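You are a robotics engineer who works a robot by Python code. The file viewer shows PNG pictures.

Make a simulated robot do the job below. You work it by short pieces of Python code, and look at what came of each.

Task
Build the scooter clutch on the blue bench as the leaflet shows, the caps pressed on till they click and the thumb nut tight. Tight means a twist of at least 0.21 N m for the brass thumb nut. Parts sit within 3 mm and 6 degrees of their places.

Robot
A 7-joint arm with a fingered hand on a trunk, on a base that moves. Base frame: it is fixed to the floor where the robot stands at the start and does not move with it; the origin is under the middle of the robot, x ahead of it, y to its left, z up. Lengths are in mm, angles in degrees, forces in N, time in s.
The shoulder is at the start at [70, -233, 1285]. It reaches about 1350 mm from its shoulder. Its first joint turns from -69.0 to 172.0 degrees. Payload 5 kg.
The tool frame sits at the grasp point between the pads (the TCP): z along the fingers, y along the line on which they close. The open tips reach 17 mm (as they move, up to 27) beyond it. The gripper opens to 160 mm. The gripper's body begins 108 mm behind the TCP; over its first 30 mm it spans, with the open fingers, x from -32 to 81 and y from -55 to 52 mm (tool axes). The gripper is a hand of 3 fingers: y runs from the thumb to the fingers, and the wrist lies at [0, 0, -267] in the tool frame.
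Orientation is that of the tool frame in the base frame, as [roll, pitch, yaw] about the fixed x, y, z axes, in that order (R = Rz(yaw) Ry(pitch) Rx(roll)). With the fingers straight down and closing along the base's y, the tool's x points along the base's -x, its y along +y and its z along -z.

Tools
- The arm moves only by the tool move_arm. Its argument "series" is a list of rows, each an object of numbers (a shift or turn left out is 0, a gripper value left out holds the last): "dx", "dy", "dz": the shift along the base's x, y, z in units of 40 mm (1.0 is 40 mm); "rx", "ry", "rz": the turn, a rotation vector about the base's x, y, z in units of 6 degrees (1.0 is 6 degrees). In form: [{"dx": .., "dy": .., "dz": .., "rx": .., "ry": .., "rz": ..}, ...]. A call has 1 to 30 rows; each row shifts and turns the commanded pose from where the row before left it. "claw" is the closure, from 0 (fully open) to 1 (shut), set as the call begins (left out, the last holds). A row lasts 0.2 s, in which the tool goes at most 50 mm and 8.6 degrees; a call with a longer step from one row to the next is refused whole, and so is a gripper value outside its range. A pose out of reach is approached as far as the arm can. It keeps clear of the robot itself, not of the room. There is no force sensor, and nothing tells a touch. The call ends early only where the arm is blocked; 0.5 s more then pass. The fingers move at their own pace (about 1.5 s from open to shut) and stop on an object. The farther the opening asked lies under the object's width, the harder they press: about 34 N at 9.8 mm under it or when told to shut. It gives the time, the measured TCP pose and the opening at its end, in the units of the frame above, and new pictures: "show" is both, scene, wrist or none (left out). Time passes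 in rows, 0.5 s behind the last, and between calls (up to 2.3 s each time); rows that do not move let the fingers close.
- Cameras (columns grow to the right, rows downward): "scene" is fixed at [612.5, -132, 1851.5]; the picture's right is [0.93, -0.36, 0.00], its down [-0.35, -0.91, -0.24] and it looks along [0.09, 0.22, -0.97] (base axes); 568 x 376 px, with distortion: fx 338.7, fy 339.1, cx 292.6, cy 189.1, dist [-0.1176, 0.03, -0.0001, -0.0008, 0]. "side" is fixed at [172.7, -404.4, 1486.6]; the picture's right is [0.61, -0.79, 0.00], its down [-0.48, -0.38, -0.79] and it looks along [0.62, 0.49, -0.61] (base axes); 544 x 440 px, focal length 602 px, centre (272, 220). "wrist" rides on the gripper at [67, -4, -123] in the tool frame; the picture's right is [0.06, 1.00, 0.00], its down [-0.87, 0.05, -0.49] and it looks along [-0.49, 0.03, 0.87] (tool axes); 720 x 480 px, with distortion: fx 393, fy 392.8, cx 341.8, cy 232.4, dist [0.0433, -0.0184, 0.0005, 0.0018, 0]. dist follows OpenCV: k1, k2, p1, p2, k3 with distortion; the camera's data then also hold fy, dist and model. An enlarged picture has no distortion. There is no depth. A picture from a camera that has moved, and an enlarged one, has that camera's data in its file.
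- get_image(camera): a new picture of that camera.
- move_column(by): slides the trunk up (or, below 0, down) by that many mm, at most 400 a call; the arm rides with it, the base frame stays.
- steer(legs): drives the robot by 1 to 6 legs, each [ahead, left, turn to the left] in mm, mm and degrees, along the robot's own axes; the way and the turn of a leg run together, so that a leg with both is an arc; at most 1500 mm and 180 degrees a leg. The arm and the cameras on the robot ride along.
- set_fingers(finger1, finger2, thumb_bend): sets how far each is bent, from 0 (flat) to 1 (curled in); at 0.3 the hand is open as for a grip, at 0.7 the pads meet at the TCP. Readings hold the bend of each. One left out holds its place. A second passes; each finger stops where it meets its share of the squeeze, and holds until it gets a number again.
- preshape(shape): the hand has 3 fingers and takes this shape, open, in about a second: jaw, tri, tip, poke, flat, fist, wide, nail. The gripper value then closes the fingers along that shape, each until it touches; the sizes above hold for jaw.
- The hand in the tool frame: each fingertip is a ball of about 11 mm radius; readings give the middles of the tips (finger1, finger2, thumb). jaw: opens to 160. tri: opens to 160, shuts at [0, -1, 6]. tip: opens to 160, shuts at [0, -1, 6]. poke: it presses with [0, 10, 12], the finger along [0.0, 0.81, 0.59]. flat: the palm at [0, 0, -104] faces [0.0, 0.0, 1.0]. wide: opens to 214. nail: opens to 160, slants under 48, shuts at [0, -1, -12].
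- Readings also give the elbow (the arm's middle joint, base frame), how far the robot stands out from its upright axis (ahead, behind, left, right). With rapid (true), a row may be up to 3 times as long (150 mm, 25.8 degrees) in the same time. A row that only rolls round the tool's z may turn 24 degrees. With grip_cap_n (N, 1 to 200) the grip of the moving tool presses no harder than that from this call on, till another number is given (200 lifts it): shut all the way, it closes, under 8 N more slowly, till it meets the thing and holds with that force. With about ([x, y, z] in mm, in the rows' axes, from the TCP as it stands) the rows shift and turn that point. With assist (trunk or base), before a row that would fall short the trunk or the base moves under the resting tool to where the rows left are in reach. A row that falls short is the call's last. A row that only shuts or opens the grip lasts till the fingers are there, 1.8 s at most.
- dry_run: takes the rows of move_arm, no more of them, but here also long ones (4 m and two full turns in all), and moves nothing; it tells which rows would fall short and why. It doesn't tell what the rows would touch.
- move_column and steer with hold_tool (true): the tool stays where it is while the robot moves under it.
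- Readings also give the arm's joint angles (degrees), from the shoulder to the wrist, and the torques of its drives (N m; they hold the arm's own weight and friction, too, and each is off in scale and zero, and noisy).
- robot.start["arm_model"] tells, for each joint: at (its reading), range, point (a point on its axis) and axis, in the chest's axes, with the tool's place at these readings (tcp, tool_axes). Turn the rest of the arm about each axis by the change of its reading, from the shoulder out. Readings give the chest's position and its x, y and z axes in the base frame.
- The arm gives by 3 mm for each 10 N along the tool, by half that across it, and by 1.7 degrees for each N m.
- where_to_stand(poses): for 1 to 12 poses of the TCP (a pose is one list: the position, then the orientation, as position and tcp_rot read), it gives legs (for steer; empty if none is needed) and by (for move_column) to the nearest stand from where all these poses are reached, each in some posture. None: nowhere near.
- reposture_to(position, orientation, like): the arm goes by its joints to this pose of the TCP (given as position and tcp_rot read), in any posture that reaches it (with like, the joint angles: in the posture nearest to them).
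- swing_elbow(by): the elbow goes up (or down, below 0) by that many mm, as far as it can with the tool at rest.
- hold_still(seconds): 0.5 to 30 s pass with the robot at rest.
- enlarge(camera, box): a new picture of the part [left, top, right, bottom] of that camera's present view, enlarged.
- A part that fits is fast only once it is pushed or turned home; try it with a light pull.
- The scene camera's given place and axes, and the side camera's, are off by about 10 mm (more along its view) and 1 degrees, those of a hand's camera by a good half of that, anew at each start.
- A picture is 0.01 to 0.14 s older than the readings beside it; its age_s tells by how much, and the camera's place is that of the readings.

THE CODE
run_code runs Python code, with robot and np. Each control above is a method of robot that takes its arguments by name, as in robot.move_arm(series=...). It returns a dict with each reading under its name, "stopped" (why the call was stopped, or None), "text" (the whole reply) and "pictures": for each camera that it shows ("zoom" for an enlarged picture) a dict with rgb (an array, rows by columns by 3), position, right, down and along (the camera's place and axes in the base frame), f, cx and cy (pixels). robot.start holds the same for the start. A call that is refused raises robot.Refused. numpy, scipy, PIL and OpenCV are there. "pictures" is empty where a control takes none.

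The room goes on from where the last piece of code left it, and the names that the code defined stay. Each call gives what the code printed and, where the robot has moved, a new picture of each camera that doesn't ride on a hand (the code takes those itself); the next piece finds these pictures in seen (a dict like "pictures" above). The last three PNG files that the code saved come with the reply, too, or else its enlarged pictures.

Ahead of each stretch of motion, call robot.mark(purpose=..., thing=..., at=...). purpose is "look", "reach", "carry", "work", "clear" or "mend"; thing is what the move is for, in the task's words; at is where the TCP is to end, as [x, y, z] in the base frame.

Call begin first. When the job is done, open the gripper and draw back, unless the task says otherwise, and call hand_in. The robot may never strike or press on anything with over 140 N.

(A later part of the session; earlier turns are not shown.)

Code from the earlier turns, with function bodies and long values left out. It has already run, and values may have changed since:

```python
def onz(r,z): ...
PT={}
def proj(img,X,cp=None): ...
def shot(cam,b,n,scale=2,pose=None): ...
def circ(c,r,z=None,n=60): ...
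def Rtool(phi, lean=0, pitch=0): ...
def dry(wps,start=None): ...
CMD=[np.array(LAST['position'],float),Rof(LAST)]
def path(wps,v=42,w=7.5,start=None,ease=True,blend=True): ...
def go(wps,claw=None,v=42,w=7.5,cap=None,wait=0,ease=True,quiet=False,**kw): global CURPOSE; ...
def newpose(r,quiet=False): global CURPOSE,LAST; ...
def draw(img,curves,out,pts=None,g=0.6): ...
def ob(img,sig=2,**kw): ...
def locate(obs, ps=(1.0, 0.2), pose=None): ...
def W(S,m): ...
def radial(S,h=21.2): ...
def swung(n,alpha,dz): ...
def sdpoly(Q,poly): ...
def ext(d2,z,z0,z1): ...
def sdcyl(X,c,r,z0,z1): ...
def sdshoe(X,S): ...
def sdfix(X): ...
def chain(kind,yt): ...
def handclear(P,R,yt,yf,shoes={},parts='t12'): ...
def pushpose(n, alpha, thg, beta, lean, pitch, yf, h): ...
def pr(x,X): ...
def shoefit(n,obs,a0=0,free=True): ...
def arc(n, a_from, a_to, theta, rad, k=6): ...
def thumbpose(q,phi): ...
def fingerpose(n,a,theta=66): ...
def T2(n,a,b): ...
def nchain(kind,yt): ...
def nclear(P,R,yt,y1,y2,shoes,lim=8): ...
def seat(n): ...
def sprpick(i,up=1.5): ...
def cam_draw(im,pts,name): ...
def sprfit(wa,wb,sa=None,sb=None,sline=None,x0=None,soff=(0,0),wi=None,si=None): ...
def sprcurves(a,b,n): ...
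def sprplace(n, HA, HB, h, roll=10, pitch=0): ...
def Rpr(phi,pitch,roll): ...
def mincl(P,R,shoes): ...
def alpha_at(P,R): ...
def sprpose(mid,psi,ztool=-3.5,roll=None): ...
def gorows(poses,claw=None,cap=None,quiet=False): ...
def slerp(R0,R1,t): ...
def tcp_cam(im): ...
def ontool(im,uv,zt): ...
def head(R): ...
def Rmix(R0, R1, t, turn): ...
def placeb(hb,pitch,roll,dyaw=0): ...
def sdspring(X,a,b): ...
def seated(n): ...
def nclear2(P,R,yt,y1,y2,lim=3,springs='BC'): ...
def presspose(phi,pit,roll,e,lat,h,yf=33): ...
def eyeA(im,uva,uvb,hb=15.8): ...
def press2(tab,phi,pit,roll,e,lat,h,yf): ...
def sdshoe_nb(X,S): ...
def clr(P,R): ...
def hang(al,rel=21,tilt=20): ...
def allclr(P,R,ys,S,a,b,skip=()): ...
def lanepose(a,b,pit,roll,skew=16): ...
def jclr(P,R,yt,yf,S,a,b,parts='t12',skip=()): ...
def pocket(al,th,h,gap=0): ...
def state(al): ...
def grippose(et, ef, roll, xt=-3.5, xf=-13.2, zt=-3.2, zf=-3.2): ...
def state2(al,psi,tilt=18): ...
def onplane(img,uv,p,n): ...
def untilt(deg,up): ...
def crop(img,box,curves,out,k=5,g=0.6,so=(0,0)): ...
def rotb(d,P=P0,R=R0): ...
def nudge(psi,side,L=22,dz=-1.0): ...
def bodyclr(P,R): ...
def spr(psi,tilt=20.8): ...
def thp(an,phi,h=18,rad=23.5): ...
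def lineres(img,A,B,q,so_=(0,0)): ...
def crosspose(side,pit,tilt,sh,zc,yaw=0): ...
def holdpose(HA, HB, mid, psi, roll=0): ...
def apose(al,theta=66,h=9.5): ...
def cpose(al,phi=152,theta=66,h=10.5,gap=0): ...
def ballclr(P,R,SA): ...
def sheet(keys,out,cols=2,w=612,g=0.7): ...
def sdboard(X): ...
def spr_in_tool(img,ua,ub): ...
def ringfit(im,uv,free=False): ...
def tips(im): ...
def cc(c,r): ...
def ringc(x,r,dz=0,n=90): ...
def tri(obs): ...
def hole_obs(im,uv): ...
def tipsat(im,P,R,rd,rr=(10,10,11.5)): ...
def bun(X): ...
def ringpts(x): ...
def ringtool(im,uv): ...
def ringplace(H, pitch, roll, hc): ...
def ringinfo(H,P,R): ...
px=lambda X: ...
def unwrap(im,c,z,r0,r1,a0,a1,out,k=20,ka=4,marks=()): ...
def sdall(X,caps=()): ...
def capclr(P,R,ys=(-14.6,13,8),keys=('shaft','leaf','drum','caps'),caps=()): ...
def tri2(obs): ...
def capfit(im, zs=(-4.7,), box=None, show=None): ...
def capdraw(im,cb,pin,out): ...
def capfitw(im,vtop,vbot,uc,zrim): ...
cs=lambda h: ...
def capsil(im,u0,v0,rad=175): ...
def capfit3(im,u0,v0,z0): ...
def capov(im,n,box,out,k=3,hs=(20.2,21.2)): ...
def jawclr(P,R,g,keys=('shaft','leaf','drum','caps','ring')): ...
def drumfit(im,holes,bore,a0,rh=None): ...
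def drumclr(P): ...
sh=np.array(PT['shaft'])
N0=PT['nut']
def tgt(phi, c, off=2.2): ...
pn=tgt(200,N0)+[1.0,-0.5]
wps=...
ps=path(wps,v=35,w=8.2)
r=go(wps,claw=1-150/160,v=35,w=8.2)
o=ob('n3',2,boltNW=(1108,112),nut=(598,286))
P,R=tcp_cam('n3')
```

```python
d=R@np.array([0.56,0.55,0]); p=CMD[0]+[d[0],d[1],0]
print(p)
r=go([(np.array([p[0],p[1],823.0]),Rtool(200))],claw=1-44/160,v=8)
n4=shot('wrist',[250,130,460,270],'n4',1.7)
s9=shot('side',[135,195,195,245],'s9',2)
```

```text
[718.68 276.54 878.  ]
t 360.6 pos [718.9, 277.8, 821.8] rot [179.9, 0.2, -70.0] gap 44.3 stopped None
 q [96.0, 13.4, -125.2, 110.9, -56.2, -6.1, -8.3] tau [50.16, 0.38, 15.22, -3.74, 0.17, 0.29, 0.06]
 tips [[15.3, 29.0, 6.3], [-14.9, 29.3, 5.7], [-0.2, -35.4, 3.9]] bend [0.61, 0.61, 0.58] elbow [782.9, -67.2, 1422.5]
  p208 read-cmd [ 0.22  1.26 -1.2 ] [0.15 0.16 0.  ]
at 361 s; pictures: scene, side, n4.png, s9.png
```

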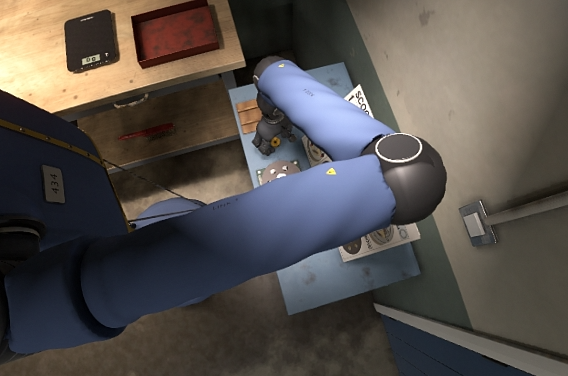

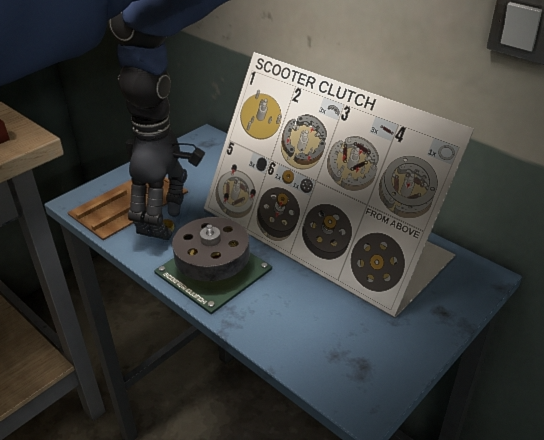

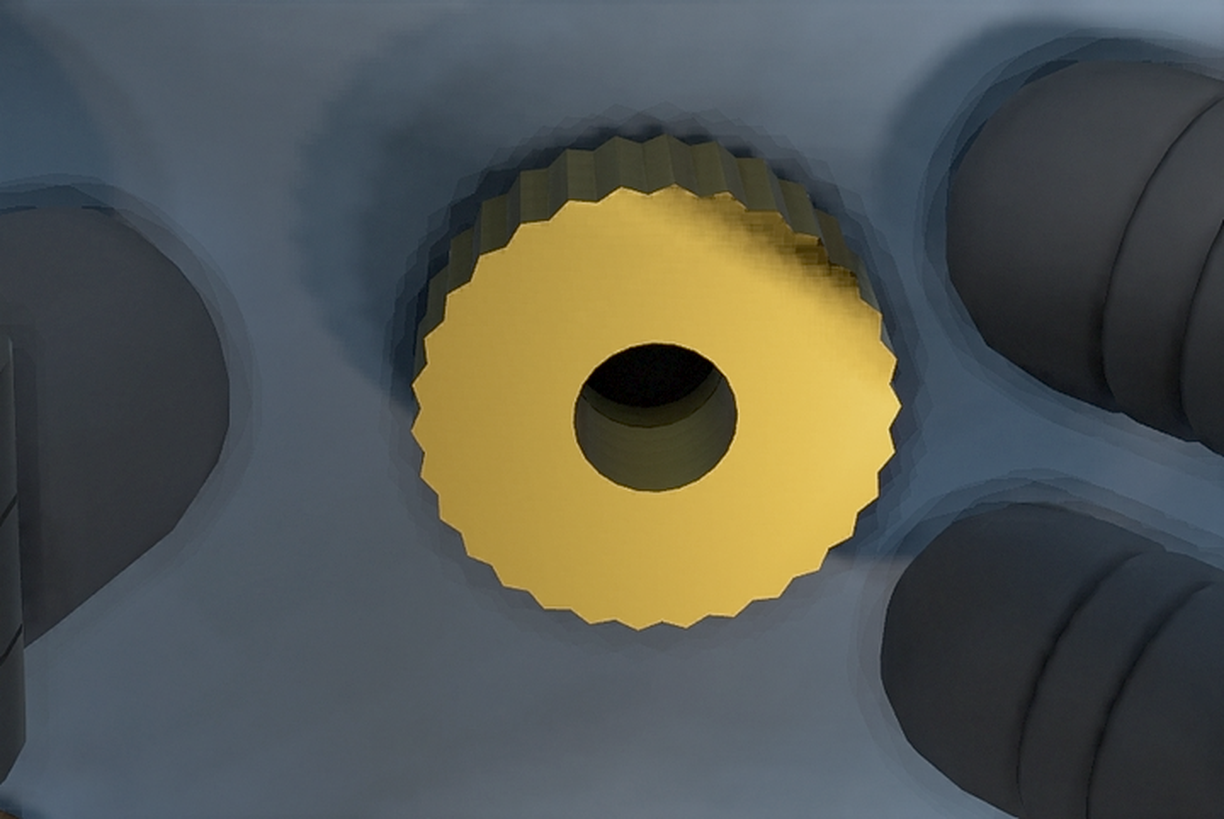

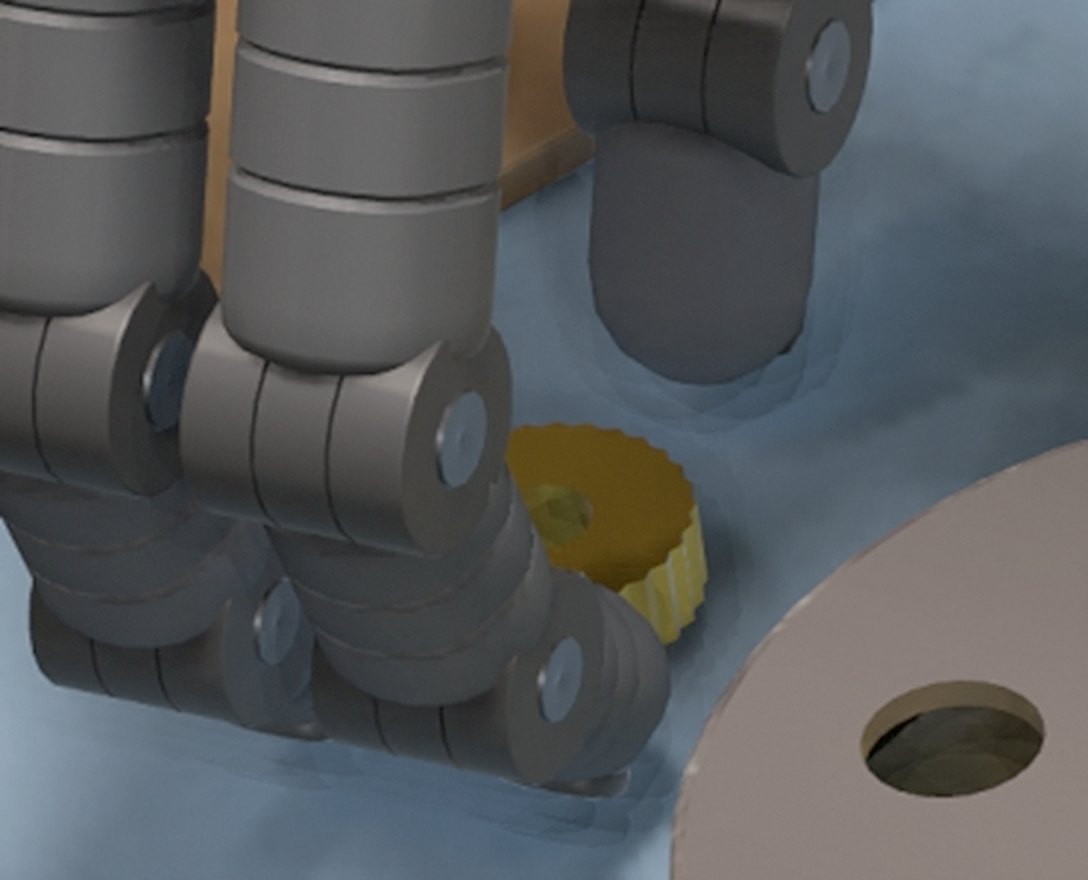

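```python
P,R=tcp_cam('n4'); print(P, R.T@(PT['nut']-P))
from scipy.optimize import least_squares
def nutfit(im,c,pts,r=16.0):
    P,R=tcp_cam(im)
    def f(x):
        res=[]
        q=np.array(ontool(im,c,x[2]))[:2]; res+=list(q-x[:2])
        for uv in pts:
            q=np.array(ontool(im,uv,x[2]))[:2]; res.append(np.linalg.norm(q-x[:2])-r)
        return res
    s=least_squares(f,[0,2,6.]); print('nut top in tool',s.x.round(2),'res',np.round(s.fun,2),'base',(P+R@s.x).round(2)); return s.x
print(ontool('n4',(656,417),7))
x=nutfit('n4',(656,417),[(413,385),(413,430),(901,405),(895,360),(638,630),(684,628),(621,186),(674,185)])
```

```text
[717.15 276.06 822.62] [-1.27  0.81  7.73]
[-0.56  2.56  7.  ]
nut top in tool [-0.84  2.59  7.4 ] res [ 0.1   0.01  0.01 -0.07  0.03 -0.09  0.05  0.05  0.07 -0.05] base [714.41 275.99 815.23]
at 361 s; pictures: none, as the robot has not moved
```

```python
d=R@np.array([-0.8,0.4,0]); p=CMD[0]+[d[0],d[1],-3.2]
r=go([(p,Rtool(200))],v=8)
n5=shot('wrist',[250,130,460,270],'n5',1.7)
s9=shot('side',[135,195,195,245],'s9',2)
print(tcp_cam('n5')[0])
```

```text
t 361.1 pos [717.3, 278.7, 820.1] rot [179.9, 0.2, -70.1] gap 43.8 stopped None
 q [95.8, 13.2, -125.2, 110.7, -56.1, -6.2, -8.4] tau [50.24, -0.73, 14.89, -4.03, 0.12, 0.25, 0.08]
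 tips [[14.2, 32.4, 5.7], [-14.9, 31.9, 6.4], [0.1, -33.2, 5.3]] bend [0.59, 0.59, 0.59] elbow [778.5, -68.0, 1421.6]
  p209 read-cmd [-0.73  1.55  0.3 ] [ 0.15  0.16 -0.1 ]
[717.55 278.01 819.92]
at 361 s; pictures: scene, side, n5.png, s9.png
```

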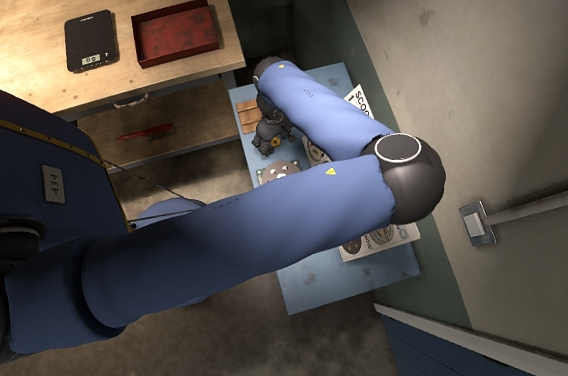

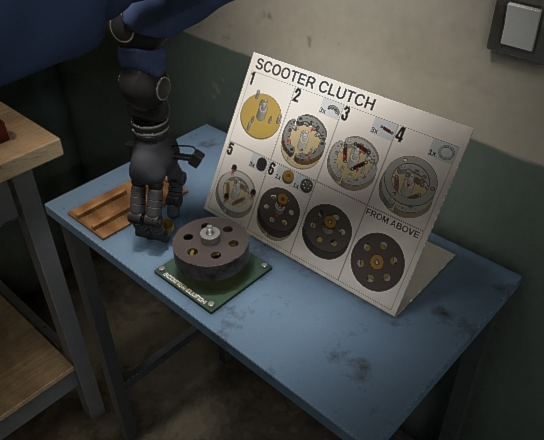

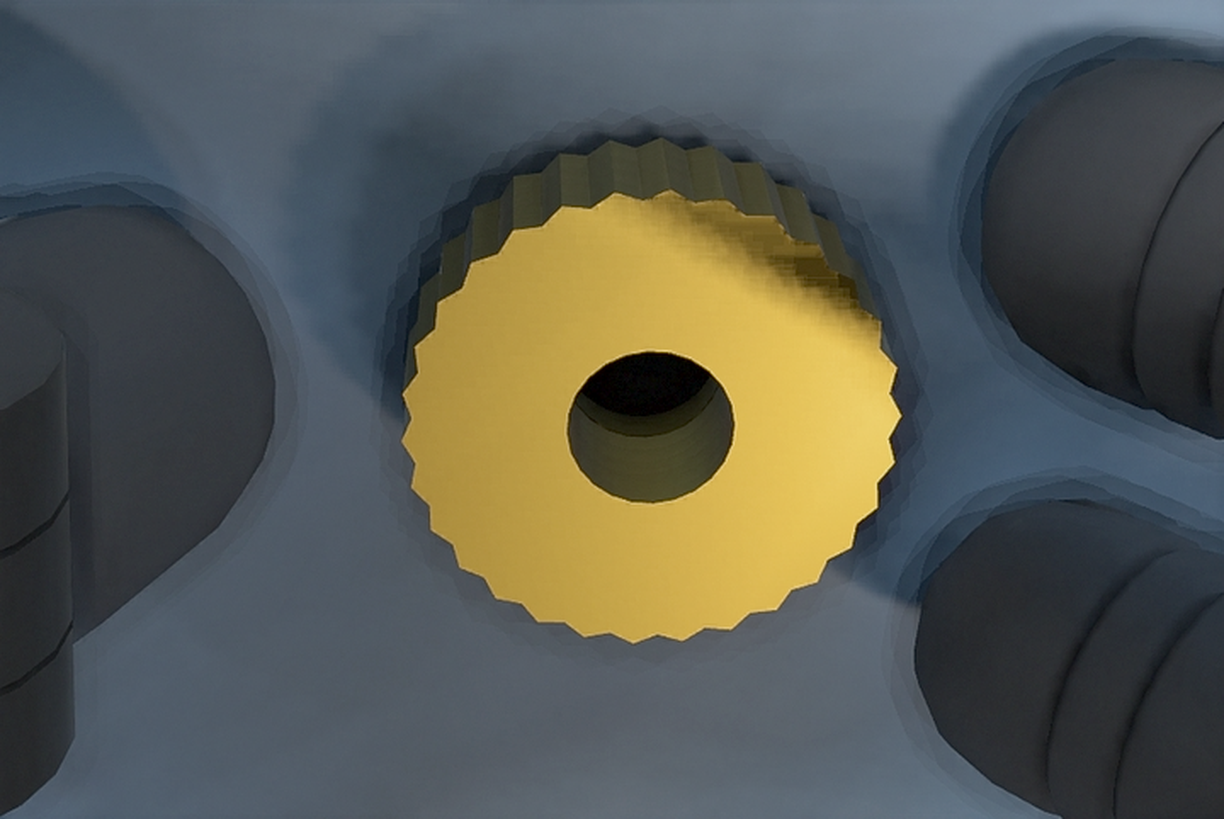

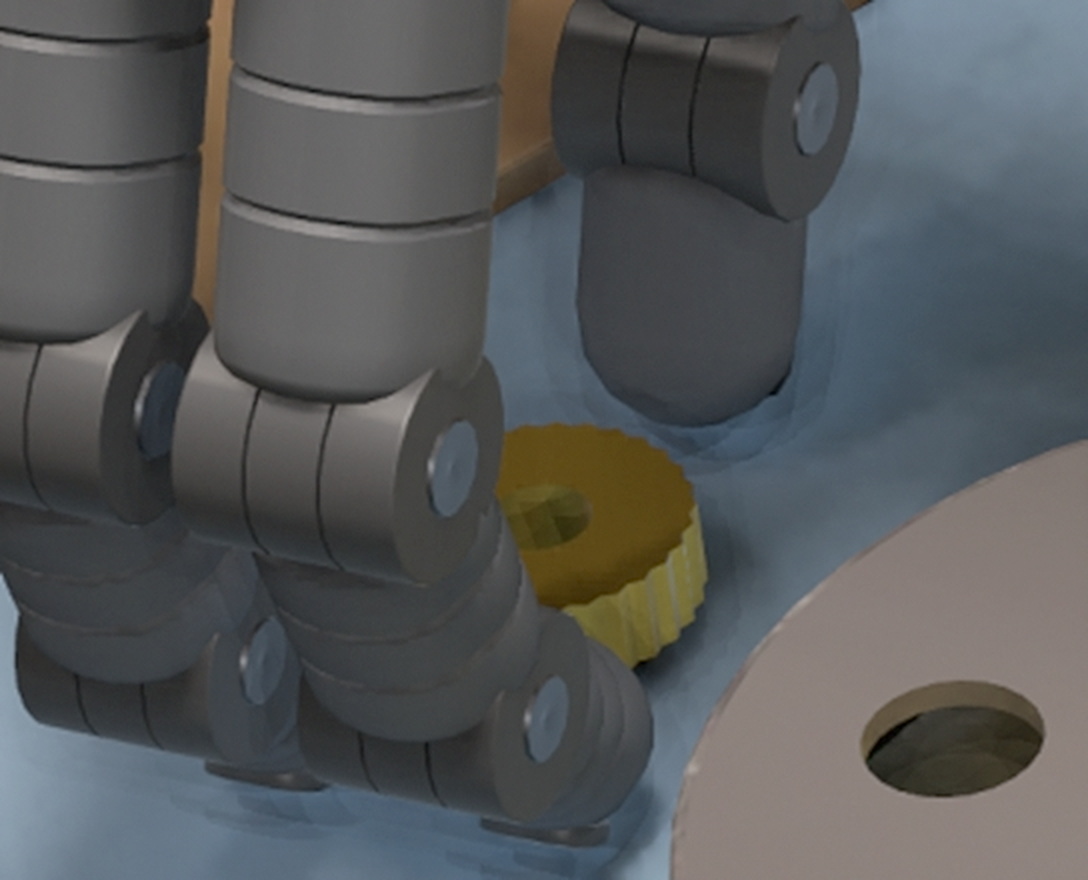

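```python
x=nutfit('n5',(651,427),[(403,395),(402,440),(901,415),(896,370),(634,644),(682,641),(615,191),(668,190)])
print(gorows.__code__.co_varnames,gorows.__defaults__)
r=gorows([(CMD[0].copy(),CMD[1].copy())]*2,claw=1.0,cap=15)
n6=shot('wrist',[250,130,460,270],'n6',1.7)
s9=shot('side',[135,195,195,245],'s9',2)
```

```text
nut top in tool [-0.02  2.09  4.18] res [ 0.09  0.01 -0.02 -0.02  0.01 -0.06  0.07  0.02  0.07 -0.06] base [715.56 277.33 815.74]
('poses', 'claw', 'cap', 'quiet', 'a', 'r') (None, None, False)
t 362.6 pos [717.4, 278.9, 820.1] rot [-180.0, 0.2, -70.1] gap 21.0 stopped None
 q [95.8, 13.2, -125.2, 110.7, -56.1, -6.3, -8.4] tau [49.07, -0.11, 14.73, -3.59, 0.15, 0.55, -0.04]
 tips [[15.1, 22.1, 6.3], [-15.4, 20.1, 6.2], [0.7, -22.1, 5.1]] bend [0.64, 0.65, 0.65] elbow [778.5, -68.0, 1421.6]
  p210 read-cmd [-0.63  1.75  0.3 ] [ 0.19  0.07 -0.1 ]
at 363 s; pictures: scene, side, n6.png, s9.png
```

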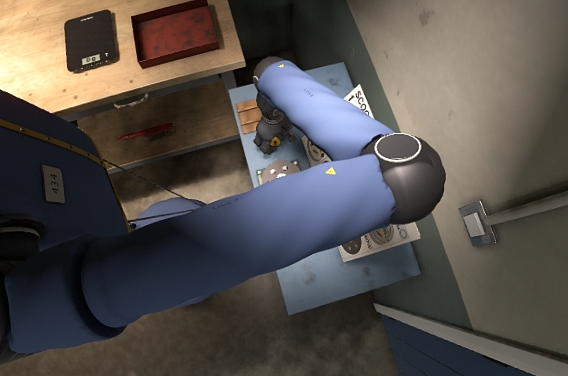

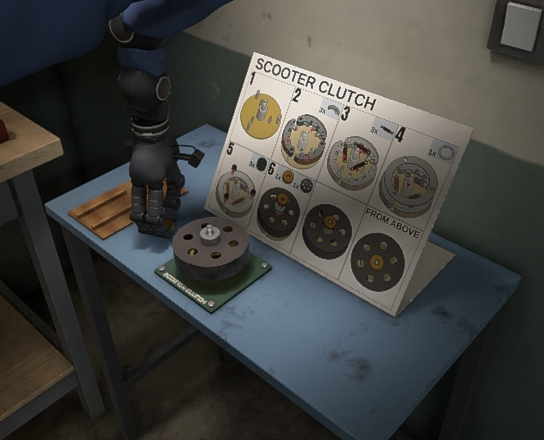

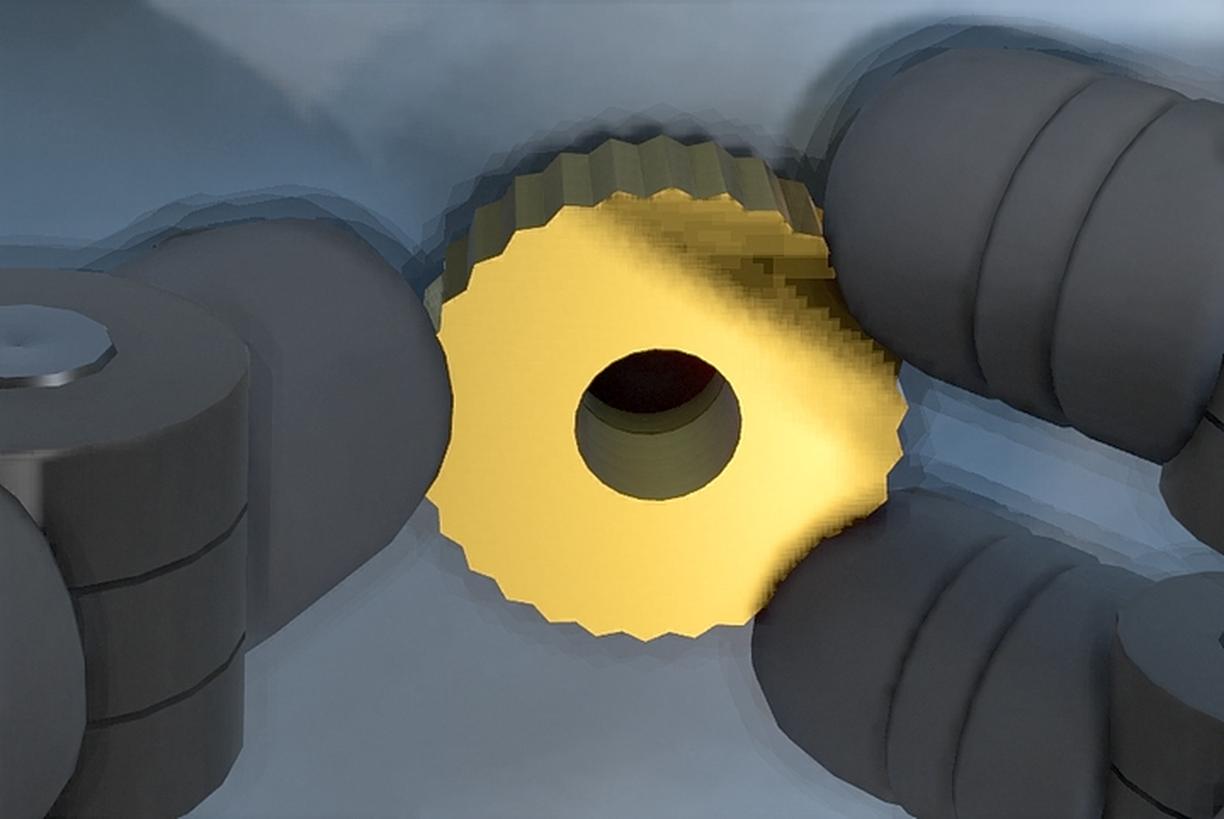

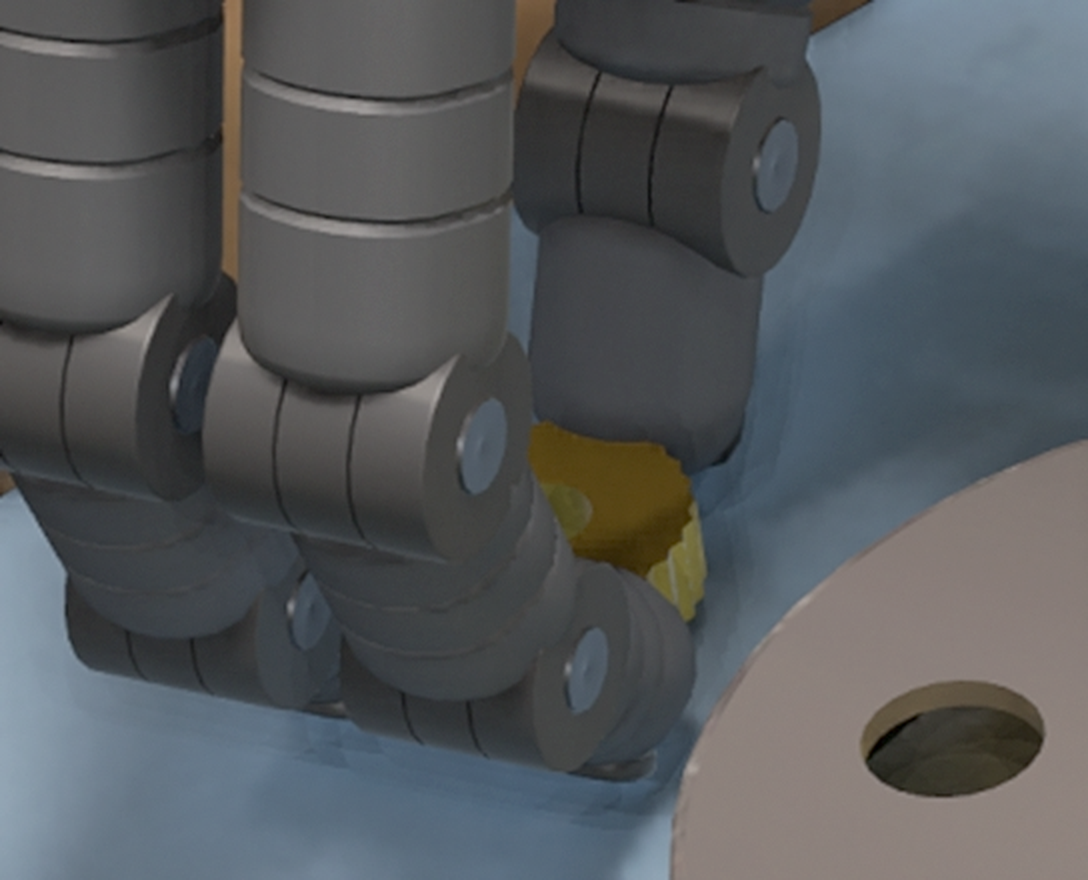

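```python
robot.mark(purpose='carry',thing='thumb nut',at=[685,134,915])
r=go([(np.array([718,277,850.]),Rtool(222))],v=10,w=8.2)
n7=shot('wrist',[250,130,460,270],'n7',1.7)
```

```text
t 364.3 pos [717.3, 277.9, 849.0] rot [-179.9, 0.3, -48.0] gap 20.9 stopped None
 q [100.3, 12.6, -126.6, 112.9, -54.5, -3.3, -28.3] tau [50.69, -0.19, 15.3, -4.81, 0.02, 0.29, 0.05]
 tips [[15.0, 20.6, 6.6], [-15.4, 20.1, 6.2], [0.7, -22.1, 5.1]] bend [0.65, 0.65, 0.65] elbow [778.5, -62.1, 1464.5]
  p211 read-cmd [-0.7  0.9 -1. ] [ 0.29  0.13 -0.  ]
at 364 s; pictures: scene, side, n7.png
```

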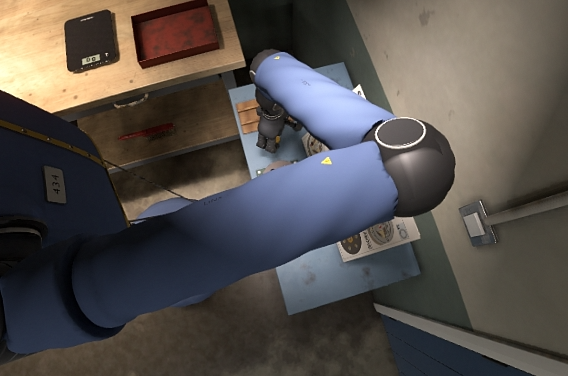

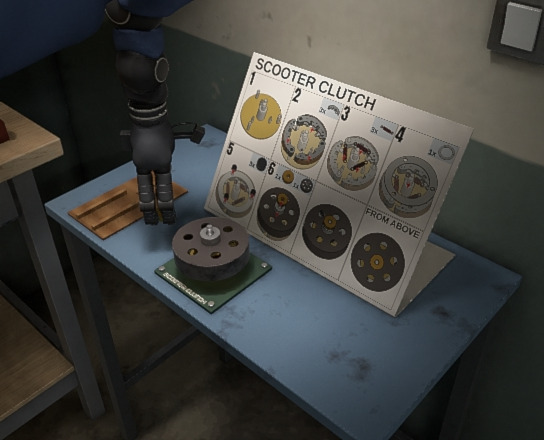

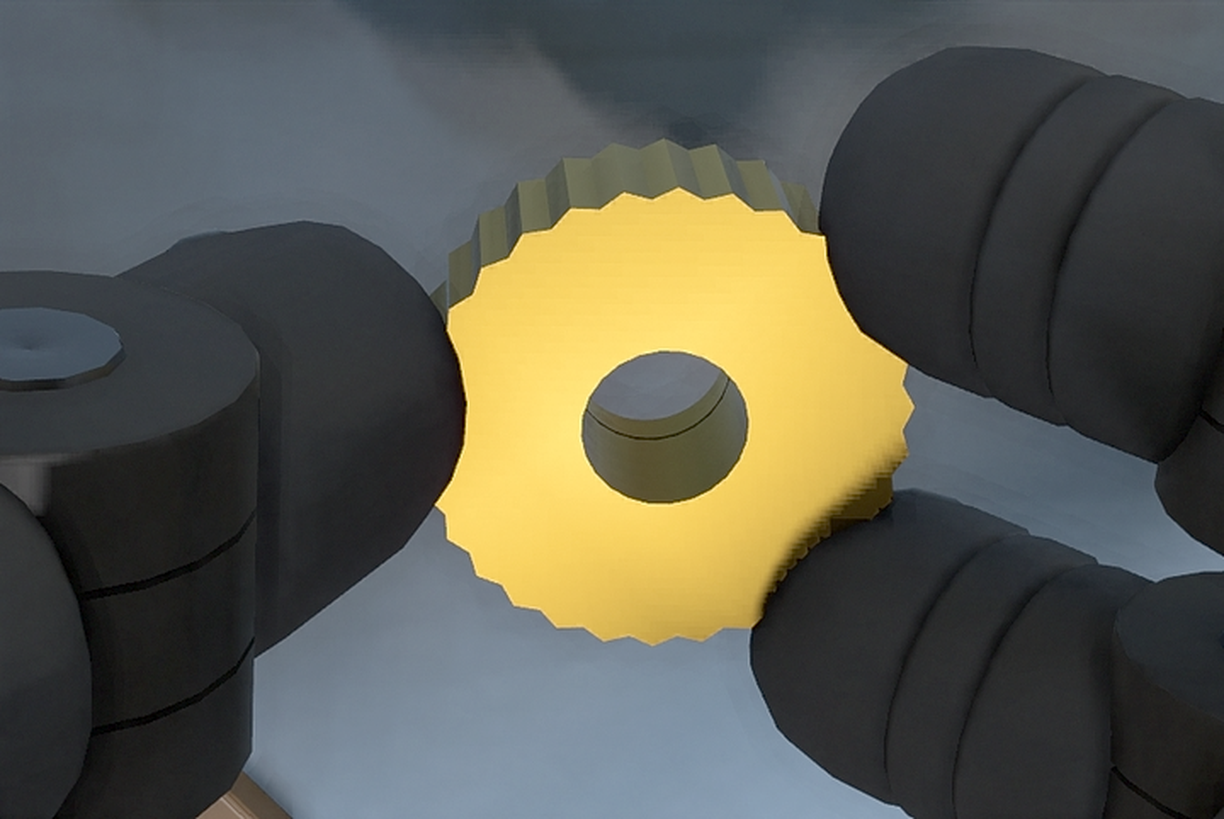

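```python
from scipy.spatial.transform import Rotation as Rot
def nutpose(im,top,bot,hole=None,hk=10.5,r=16.0,nt=30,x0=None,show=True):
    P,R=tcp_cam(im)
    def model(x):
        Rn=Rot.from_rotvec(np.radians([x[3],x[4],0])).as_matrix()
        a=np.radians(x[5]+np.arange(nt)*360/nt)
        ring=np.c_[r*np.cos(a),r*np.sin(a),0*a]
        T=x[:3]+ring@Rn.T; B=x[:3]+(ring+[0,0,hk])@Rn.T
        pr=lambda X:np.array([proj(im,P+R@q) for q in X])
        return pr(T),pr(B),pr([x[:3]])[0]
    def f(x):
        T,B,c=model(x); res=[]
        for uv in top: res+=list(T[np.argmin(np.linalg.norm(T-uv,axis=1))]-uv)
        for uv in bot: res+=list(B[np.argmin(np.linalg.norm(B-uv,axis=1))]-uv)
        if hole is not None: res+=list(c-np.array(hole))
        return res
    best=None
    for a0 in (0,3,6,9):
        s=least_squares(f,np.r_[x0 if x0 is not None else [0,2.5,4.2],0,0,a0])
        if best is None or s.cost<best.cost: best=s
    x=best.x
    Rn=Rot.from_rotvec(np.radians([x[3],x[4],0])).as_matrix()
    if show: print(im,'nut top in tool',x[:3].round(2),'tilt',x[3:5].round(1),'tooth',round(x[5]%12,1),'rms',np.sqrt(np.mean(best.fun**2)).round(1),'base',(P+R@x[:3]).round(2),'axis',(R@Rn[:,2]).round(3))
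    return x
top7=[(450,308),(481,268),(522,233),(570,208),(624,192),(679,188),(733,194),(783,211),(914,406),(908,451),(749,628),(703,640),(653,645),(603,641),(556,628),(513,606),(476,576),(448,541)]
bot7=[(449,253),(480,213),(518,182),(563,159),(613,145),(664,139),(716,146),(765,160),(809,185)]
top5=[(403,395),(402,440),(901,415),(896,370),(634,644),(682,641),(615,191),(668,190),(561,206),(512,229),(470,262),(585,636),(537,622),(724,199),(774,216)]
bot5=[(472,207),(513,176),(560,155),(610,142),(661,138),(712,146),(760,161)]
for nt in (28,30,32):
    x=nutpose('n5',top5,bot5,(651,427),nt=nt)
x=nutpose('n7',top7,bot7,(665,427))
```

```text
n5 nut top in tool [-0.81  2.34  7.15] tilt [-0.5 -2.8] tooth 10.8 rms 6.4 base [715.05 278.   812.78] axis [-0.03  0.05 -1.  ]
n5 nut top in tool [-0.27  2.11  4.64] tilt [-0.3 -0.7] tooth 10.5 rms 1.1 base [715.46 277.56 815.28] axis [-0.01  0.01 -1.  ]
n5 nut top in tool [0.28 1.89 2.32] tilt [0.  1.6] tooth 9.4 rms 6.1 base [715.86 277.12 817.6 ] axis [ 0.01 -0.02 -1.  ]
n7 nut top in tool [-0.25  3.64  4.41] tilt [ 1.2 -1.8] tooth 9.1 rms 1.3 base [714.84 275.43 845.48] axis [-0.01  0.04 -1.  ]
at 364 s; pictures: none, as the robot has not moved
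```

```python
wps=[(np.array([716,268,895.]),Rtool(255)),(np.array([706,215,930.]),Rtool(290)),(np.array([690,150,934.]),Rtool(328)),(np.array([685.2,133.8,924.]),Rtool(350))]
ps=path(wps,v=35,w=8.2)
print([P.round(0).tolist() for P,R in ps])
t=dry(wps)['text']
if 'every row' in t:
    r=go(wps,v=35,w=8.2)
    n8=shot('wrist',[250,130,460,270],'n8',1.7)
    n8w=shot('wrist',[130,20,600,400],'n8w',1.7)
    s10=shot('side',[180,195,240,255],'s10',2)
    print(r["joints allow a turn about the tool's z of"])
```

```text
[[718.0, 276.0, 855.0], [717.0, 274.0, 866.0], [717.0, 272.0, 877.0], [716.0, 270.0, 887.0], [715.0, 265.0, 897.0], [713.0, 253.0, 905.0], [711.0, 241.0, 913.0], [709.0, 229.0, 921.0], [706.0, 217.0, 929.0], [703.0, 204.0, 931.0], [700.0, 191.0, 931.0], [697.0, 177.0, 932.0], [693.0, 164.0, 933.0], [690.0, 151.0, 934.0], [688.0, 144.0, 931.0], [687.0, 139.0, 927.0], [686.0, 135.0, 925.0], [685.0, 134.0, 924.0]]
every row is in reach
fingertips at the last pose, as now bent (base frame): [[708.0, 146.0, 916.0], [702.0, 117.0, 917.0], [663.0, 139.0, 918.0]]
t 368.4 pos [684.8, 135.2, 922.3] rot [-179.8, 0.0, 80.0] gap 20.9 stopped None
 q [109.0, 27.4, -129.8, 128.3, -55.7, -4.5, -158.5] tau [45.19, -2.41, 13.18, -4.99, 0.18, 0.27, 0.05]
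 tips [[15.0, 20.6, 6.6], [-15.4, 20.1, 6.2], [0.7, -22.1, 5.1]] bend [0.65, 0.65, 0.65] elbow [739.3, -207.5, 1528.0]
  p212 read-cmd [-0.4  1.4 -1.7] [ 0.03  0.2  -0.  ]
[330.0, -10.0]
at 368 s; pictures: scene, side, n8.png, n8w.png, s10.png
```

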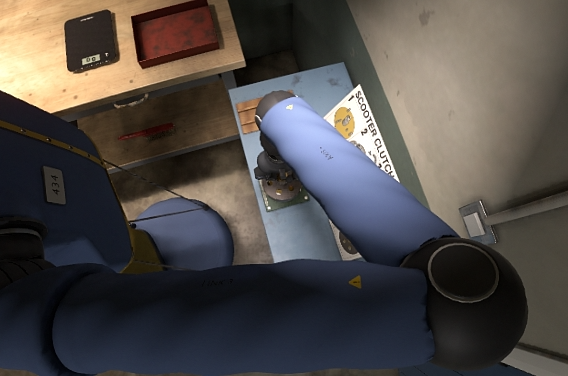

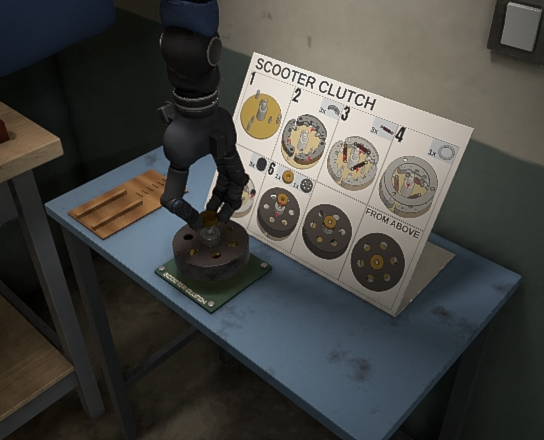

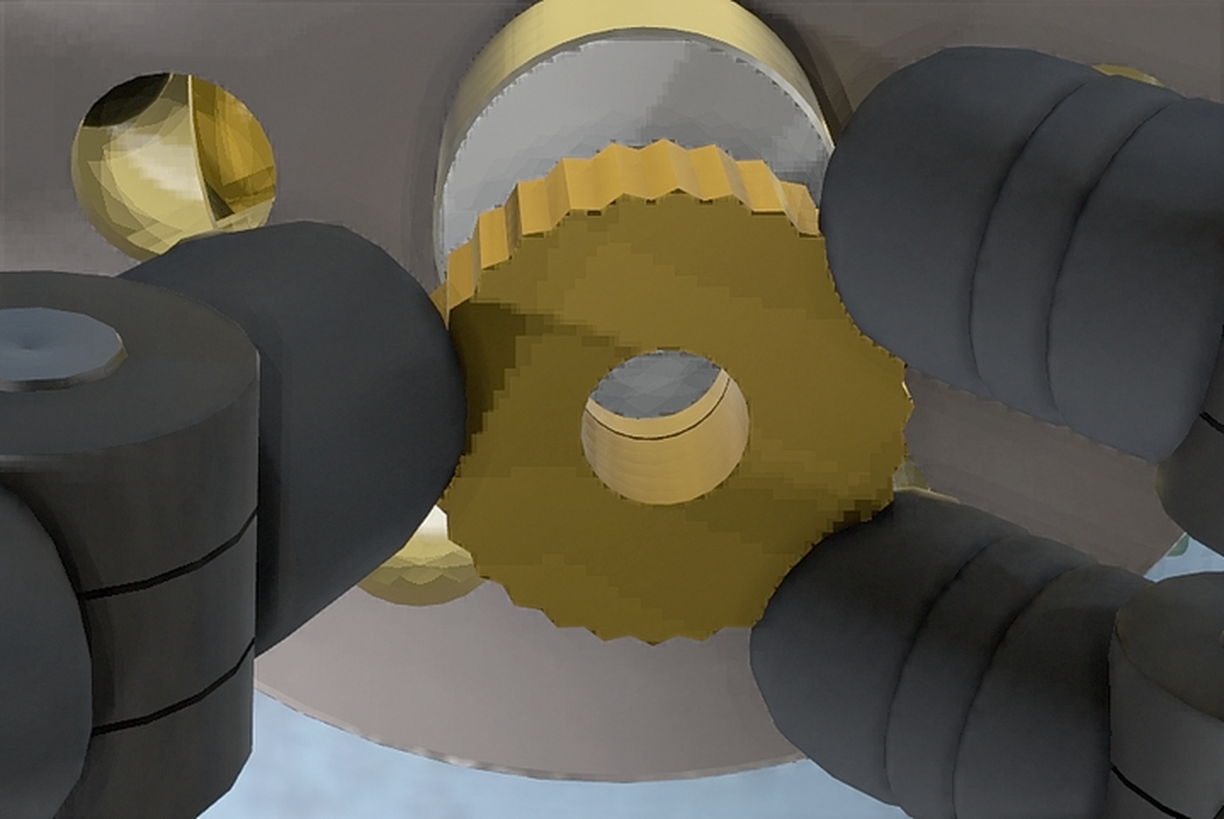

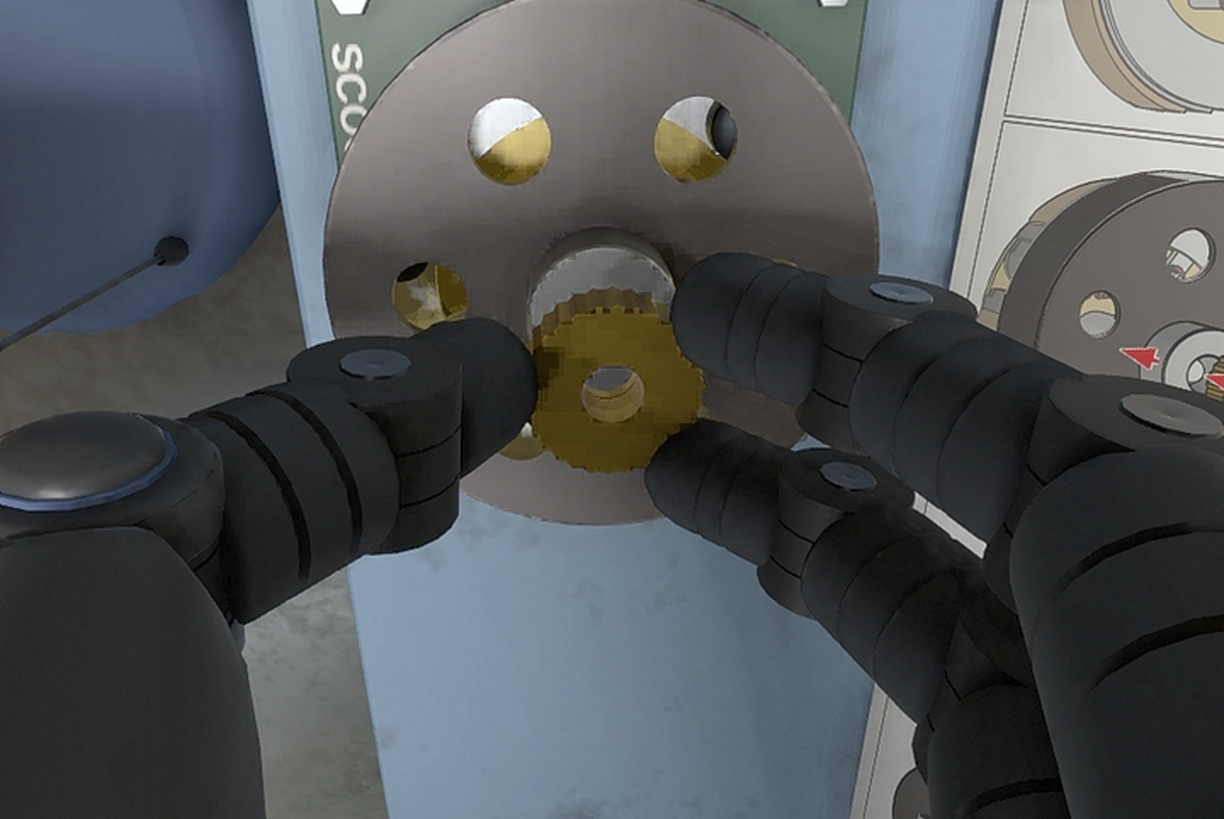

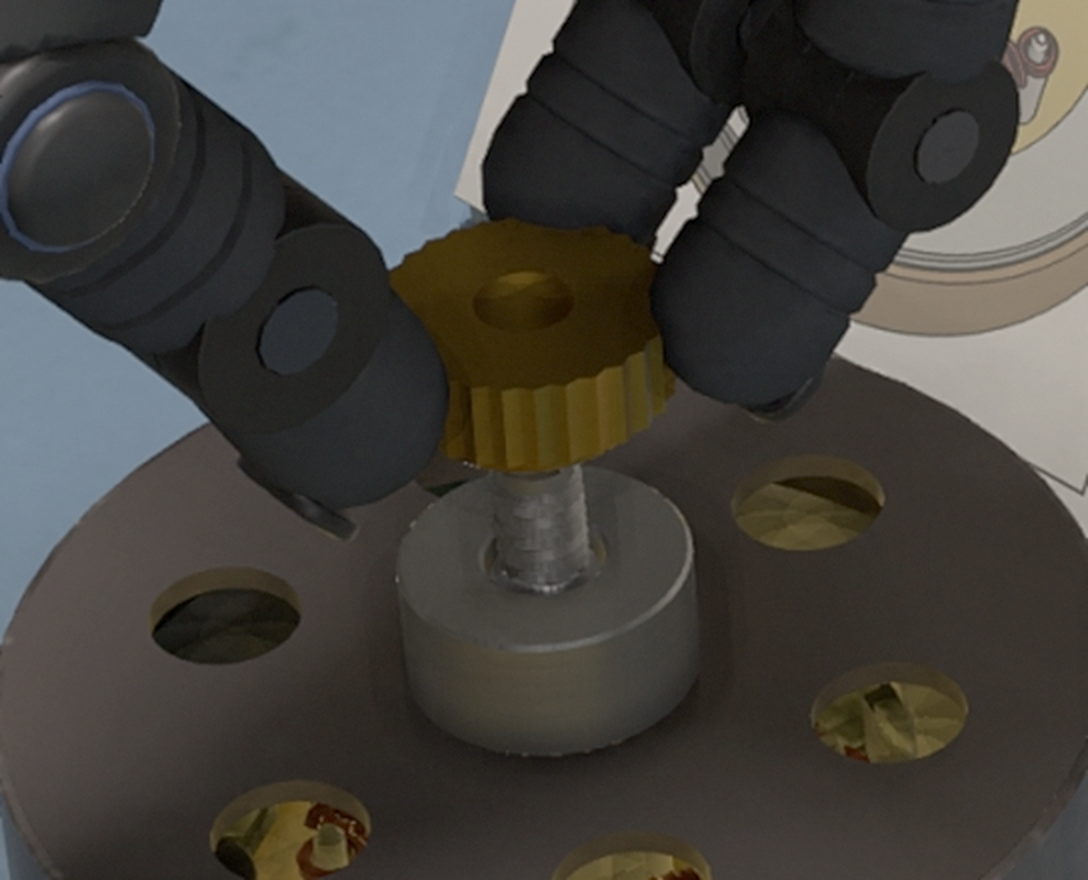

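```python
n8x=shot('wrist',[220,0,490,180],'n8x',1.7)
```

```text
at 368 s; pictures: n8x.png
```

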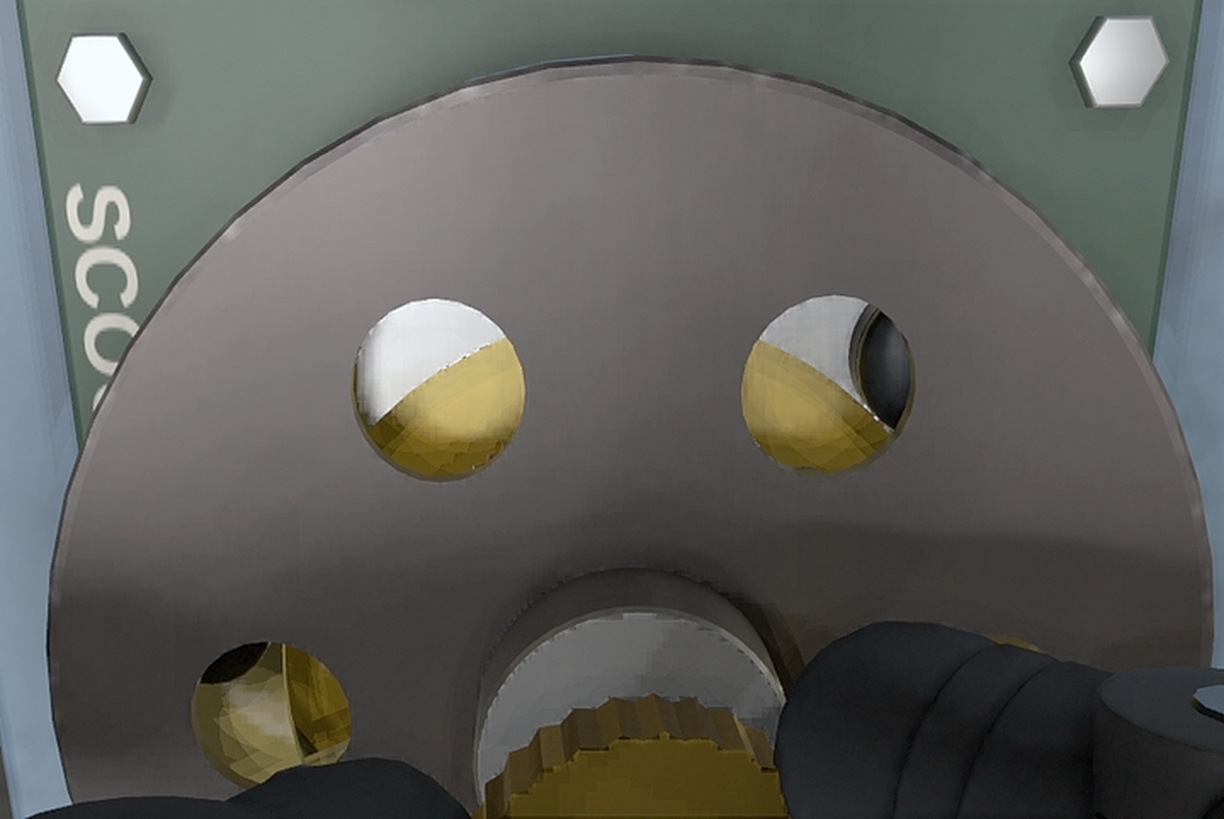

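```python
o=ob('n8x',2,boltNW=(101,78),boltNE=(1123,61))
locate(o)
x=nutpose('n8',top7,bot7,(665,427))
P,R=tcp_cam('n8')
Rn=Rot.from_rotvec(np.radians([x[3],x[4],0])).as_matrix()
nt_=P+R@x[:3]; nb_=P+R@(x[:3]+Rn@[0,0,14.1]); print('top',nt_,'bottom',nb_,'shaft',sh)
hub=np.array([sh[0],sh[1],884.3])
hs=[circ(np.array([sh[0],sh[1],868.8])+38.1*np.array([np.cos(np.radians(a)),np.sin(np.radians(a)),0]),8.2) for a in 54.6+60*np.arange(6)]
draw('n8x',hs+[circ(hub,16),circ(hub-[0,0,15.5],16),circ(hub-[0,0,15.5],61.5)],'o1.png')
draw('s10',[circ(hub,16),circ(hub,6.6),circ(nt_,16),circ(nt_,5.3),circ(sh-[0,0,3],5.4)],'o2.png')
```

```text
locate [ 0.53 -0.54 -0.04 -0.04 -0.04 -0.02] res [0.1  0.03 0.04 0.05]
true-cmd (array([ 0.13,  0.86, -1.74]), array([-0.01,  0.15, -0.02]))
n8 nut top in tool [-0.34  3.15  4.42] tilt [ 1.3 -1.8] tooth 9.3 rms 1.3 base [687.51 133.44 919.09] axis [-0.03 -0.03 -1.  ]
top [687.51 133.44 919.09] bottom [687.08 133.07 905.  ] shaft [687.28 133.51 897.33]
at 368 s; pictures: o1.png, o2.png
```

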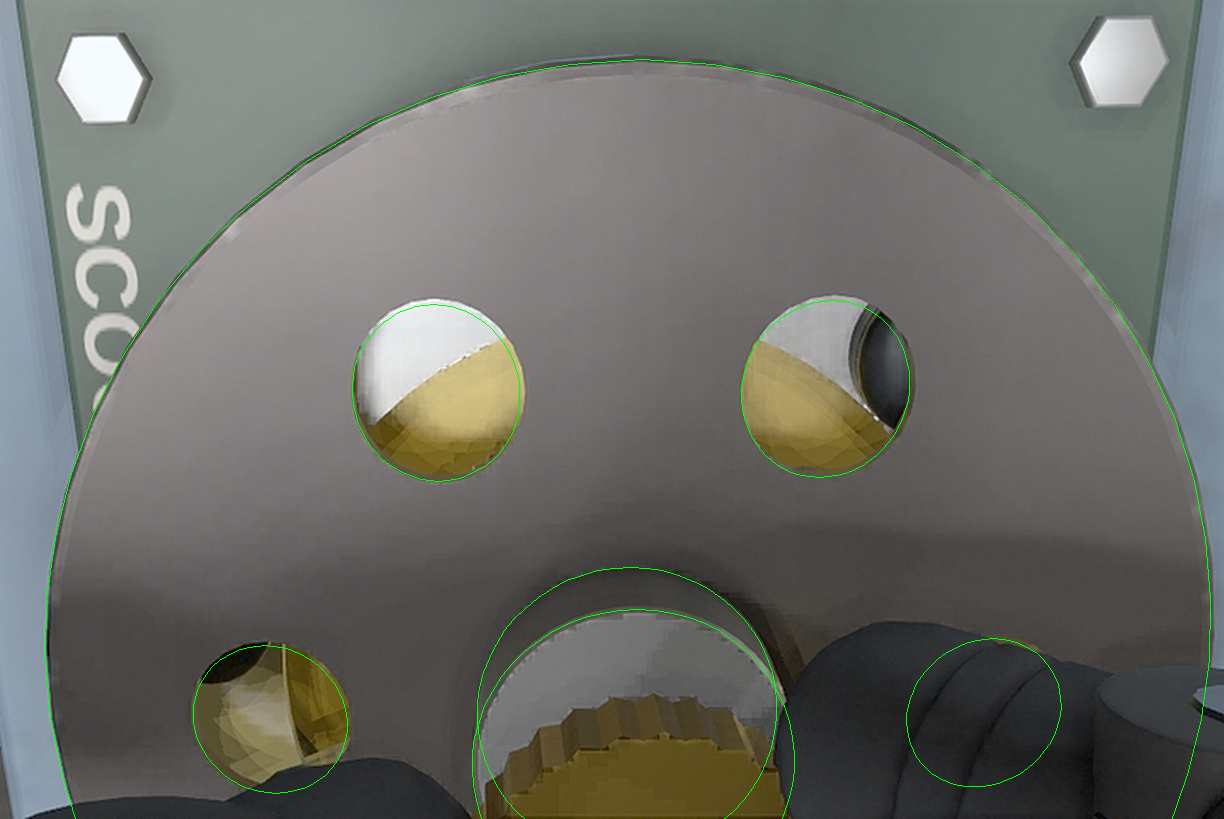

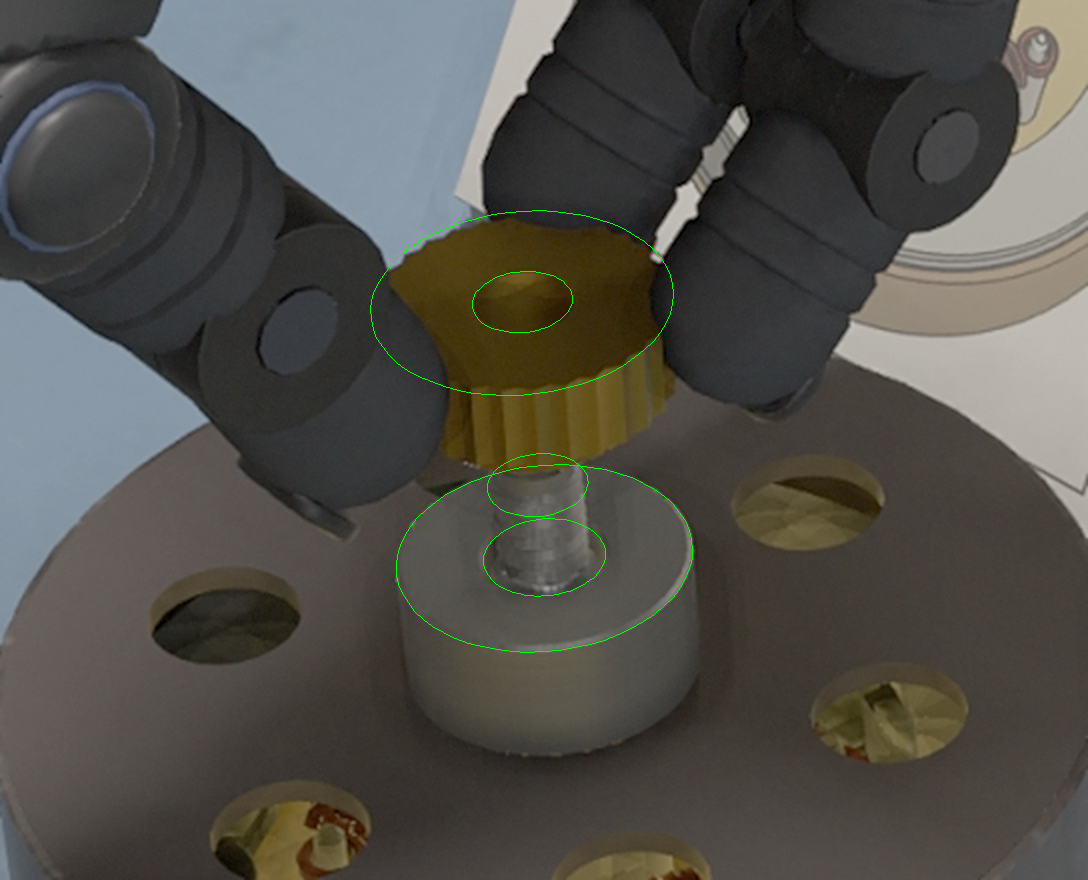

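```python
r=go([(CMD[0]+[0.1,0.3,-12],Rtool(350))],v=4)
n9=shot('wrist',[250,130,460,270],'n9',1.7)
n9x=shot('wrist',[220,0,490,180],'n9x',1.7)
s11=shot('side',[180,195,240,255],'s11',2)
```

```text
t 369.9 pos [684.1, 133.9, 909.6] rot [-179.9, 0.0, 79.8] gap 21.0 stopped None
 q [107.7, 27.1, -130.1, 127.8, -55.3, -5.6, -158.8] tau [44.95, -3.23, 13.45, -2.68, 0.52, 0.6, 0.02]
 tips [[15.0, 21.2, 6.1], [-15.6, 19.6, 6.1], [0.7, -22.1, 5.1]] bend [0.65, 0.65, 0.65] elbow [742.0, -202.2, 1517.1]
  p213 read-cmd [-1.2 -0.2 -2.4] [ 0.02  0.1  -0.2 ]
at 370 s; pictures: scene, side, n9.png, n9x.png, s11.png
```

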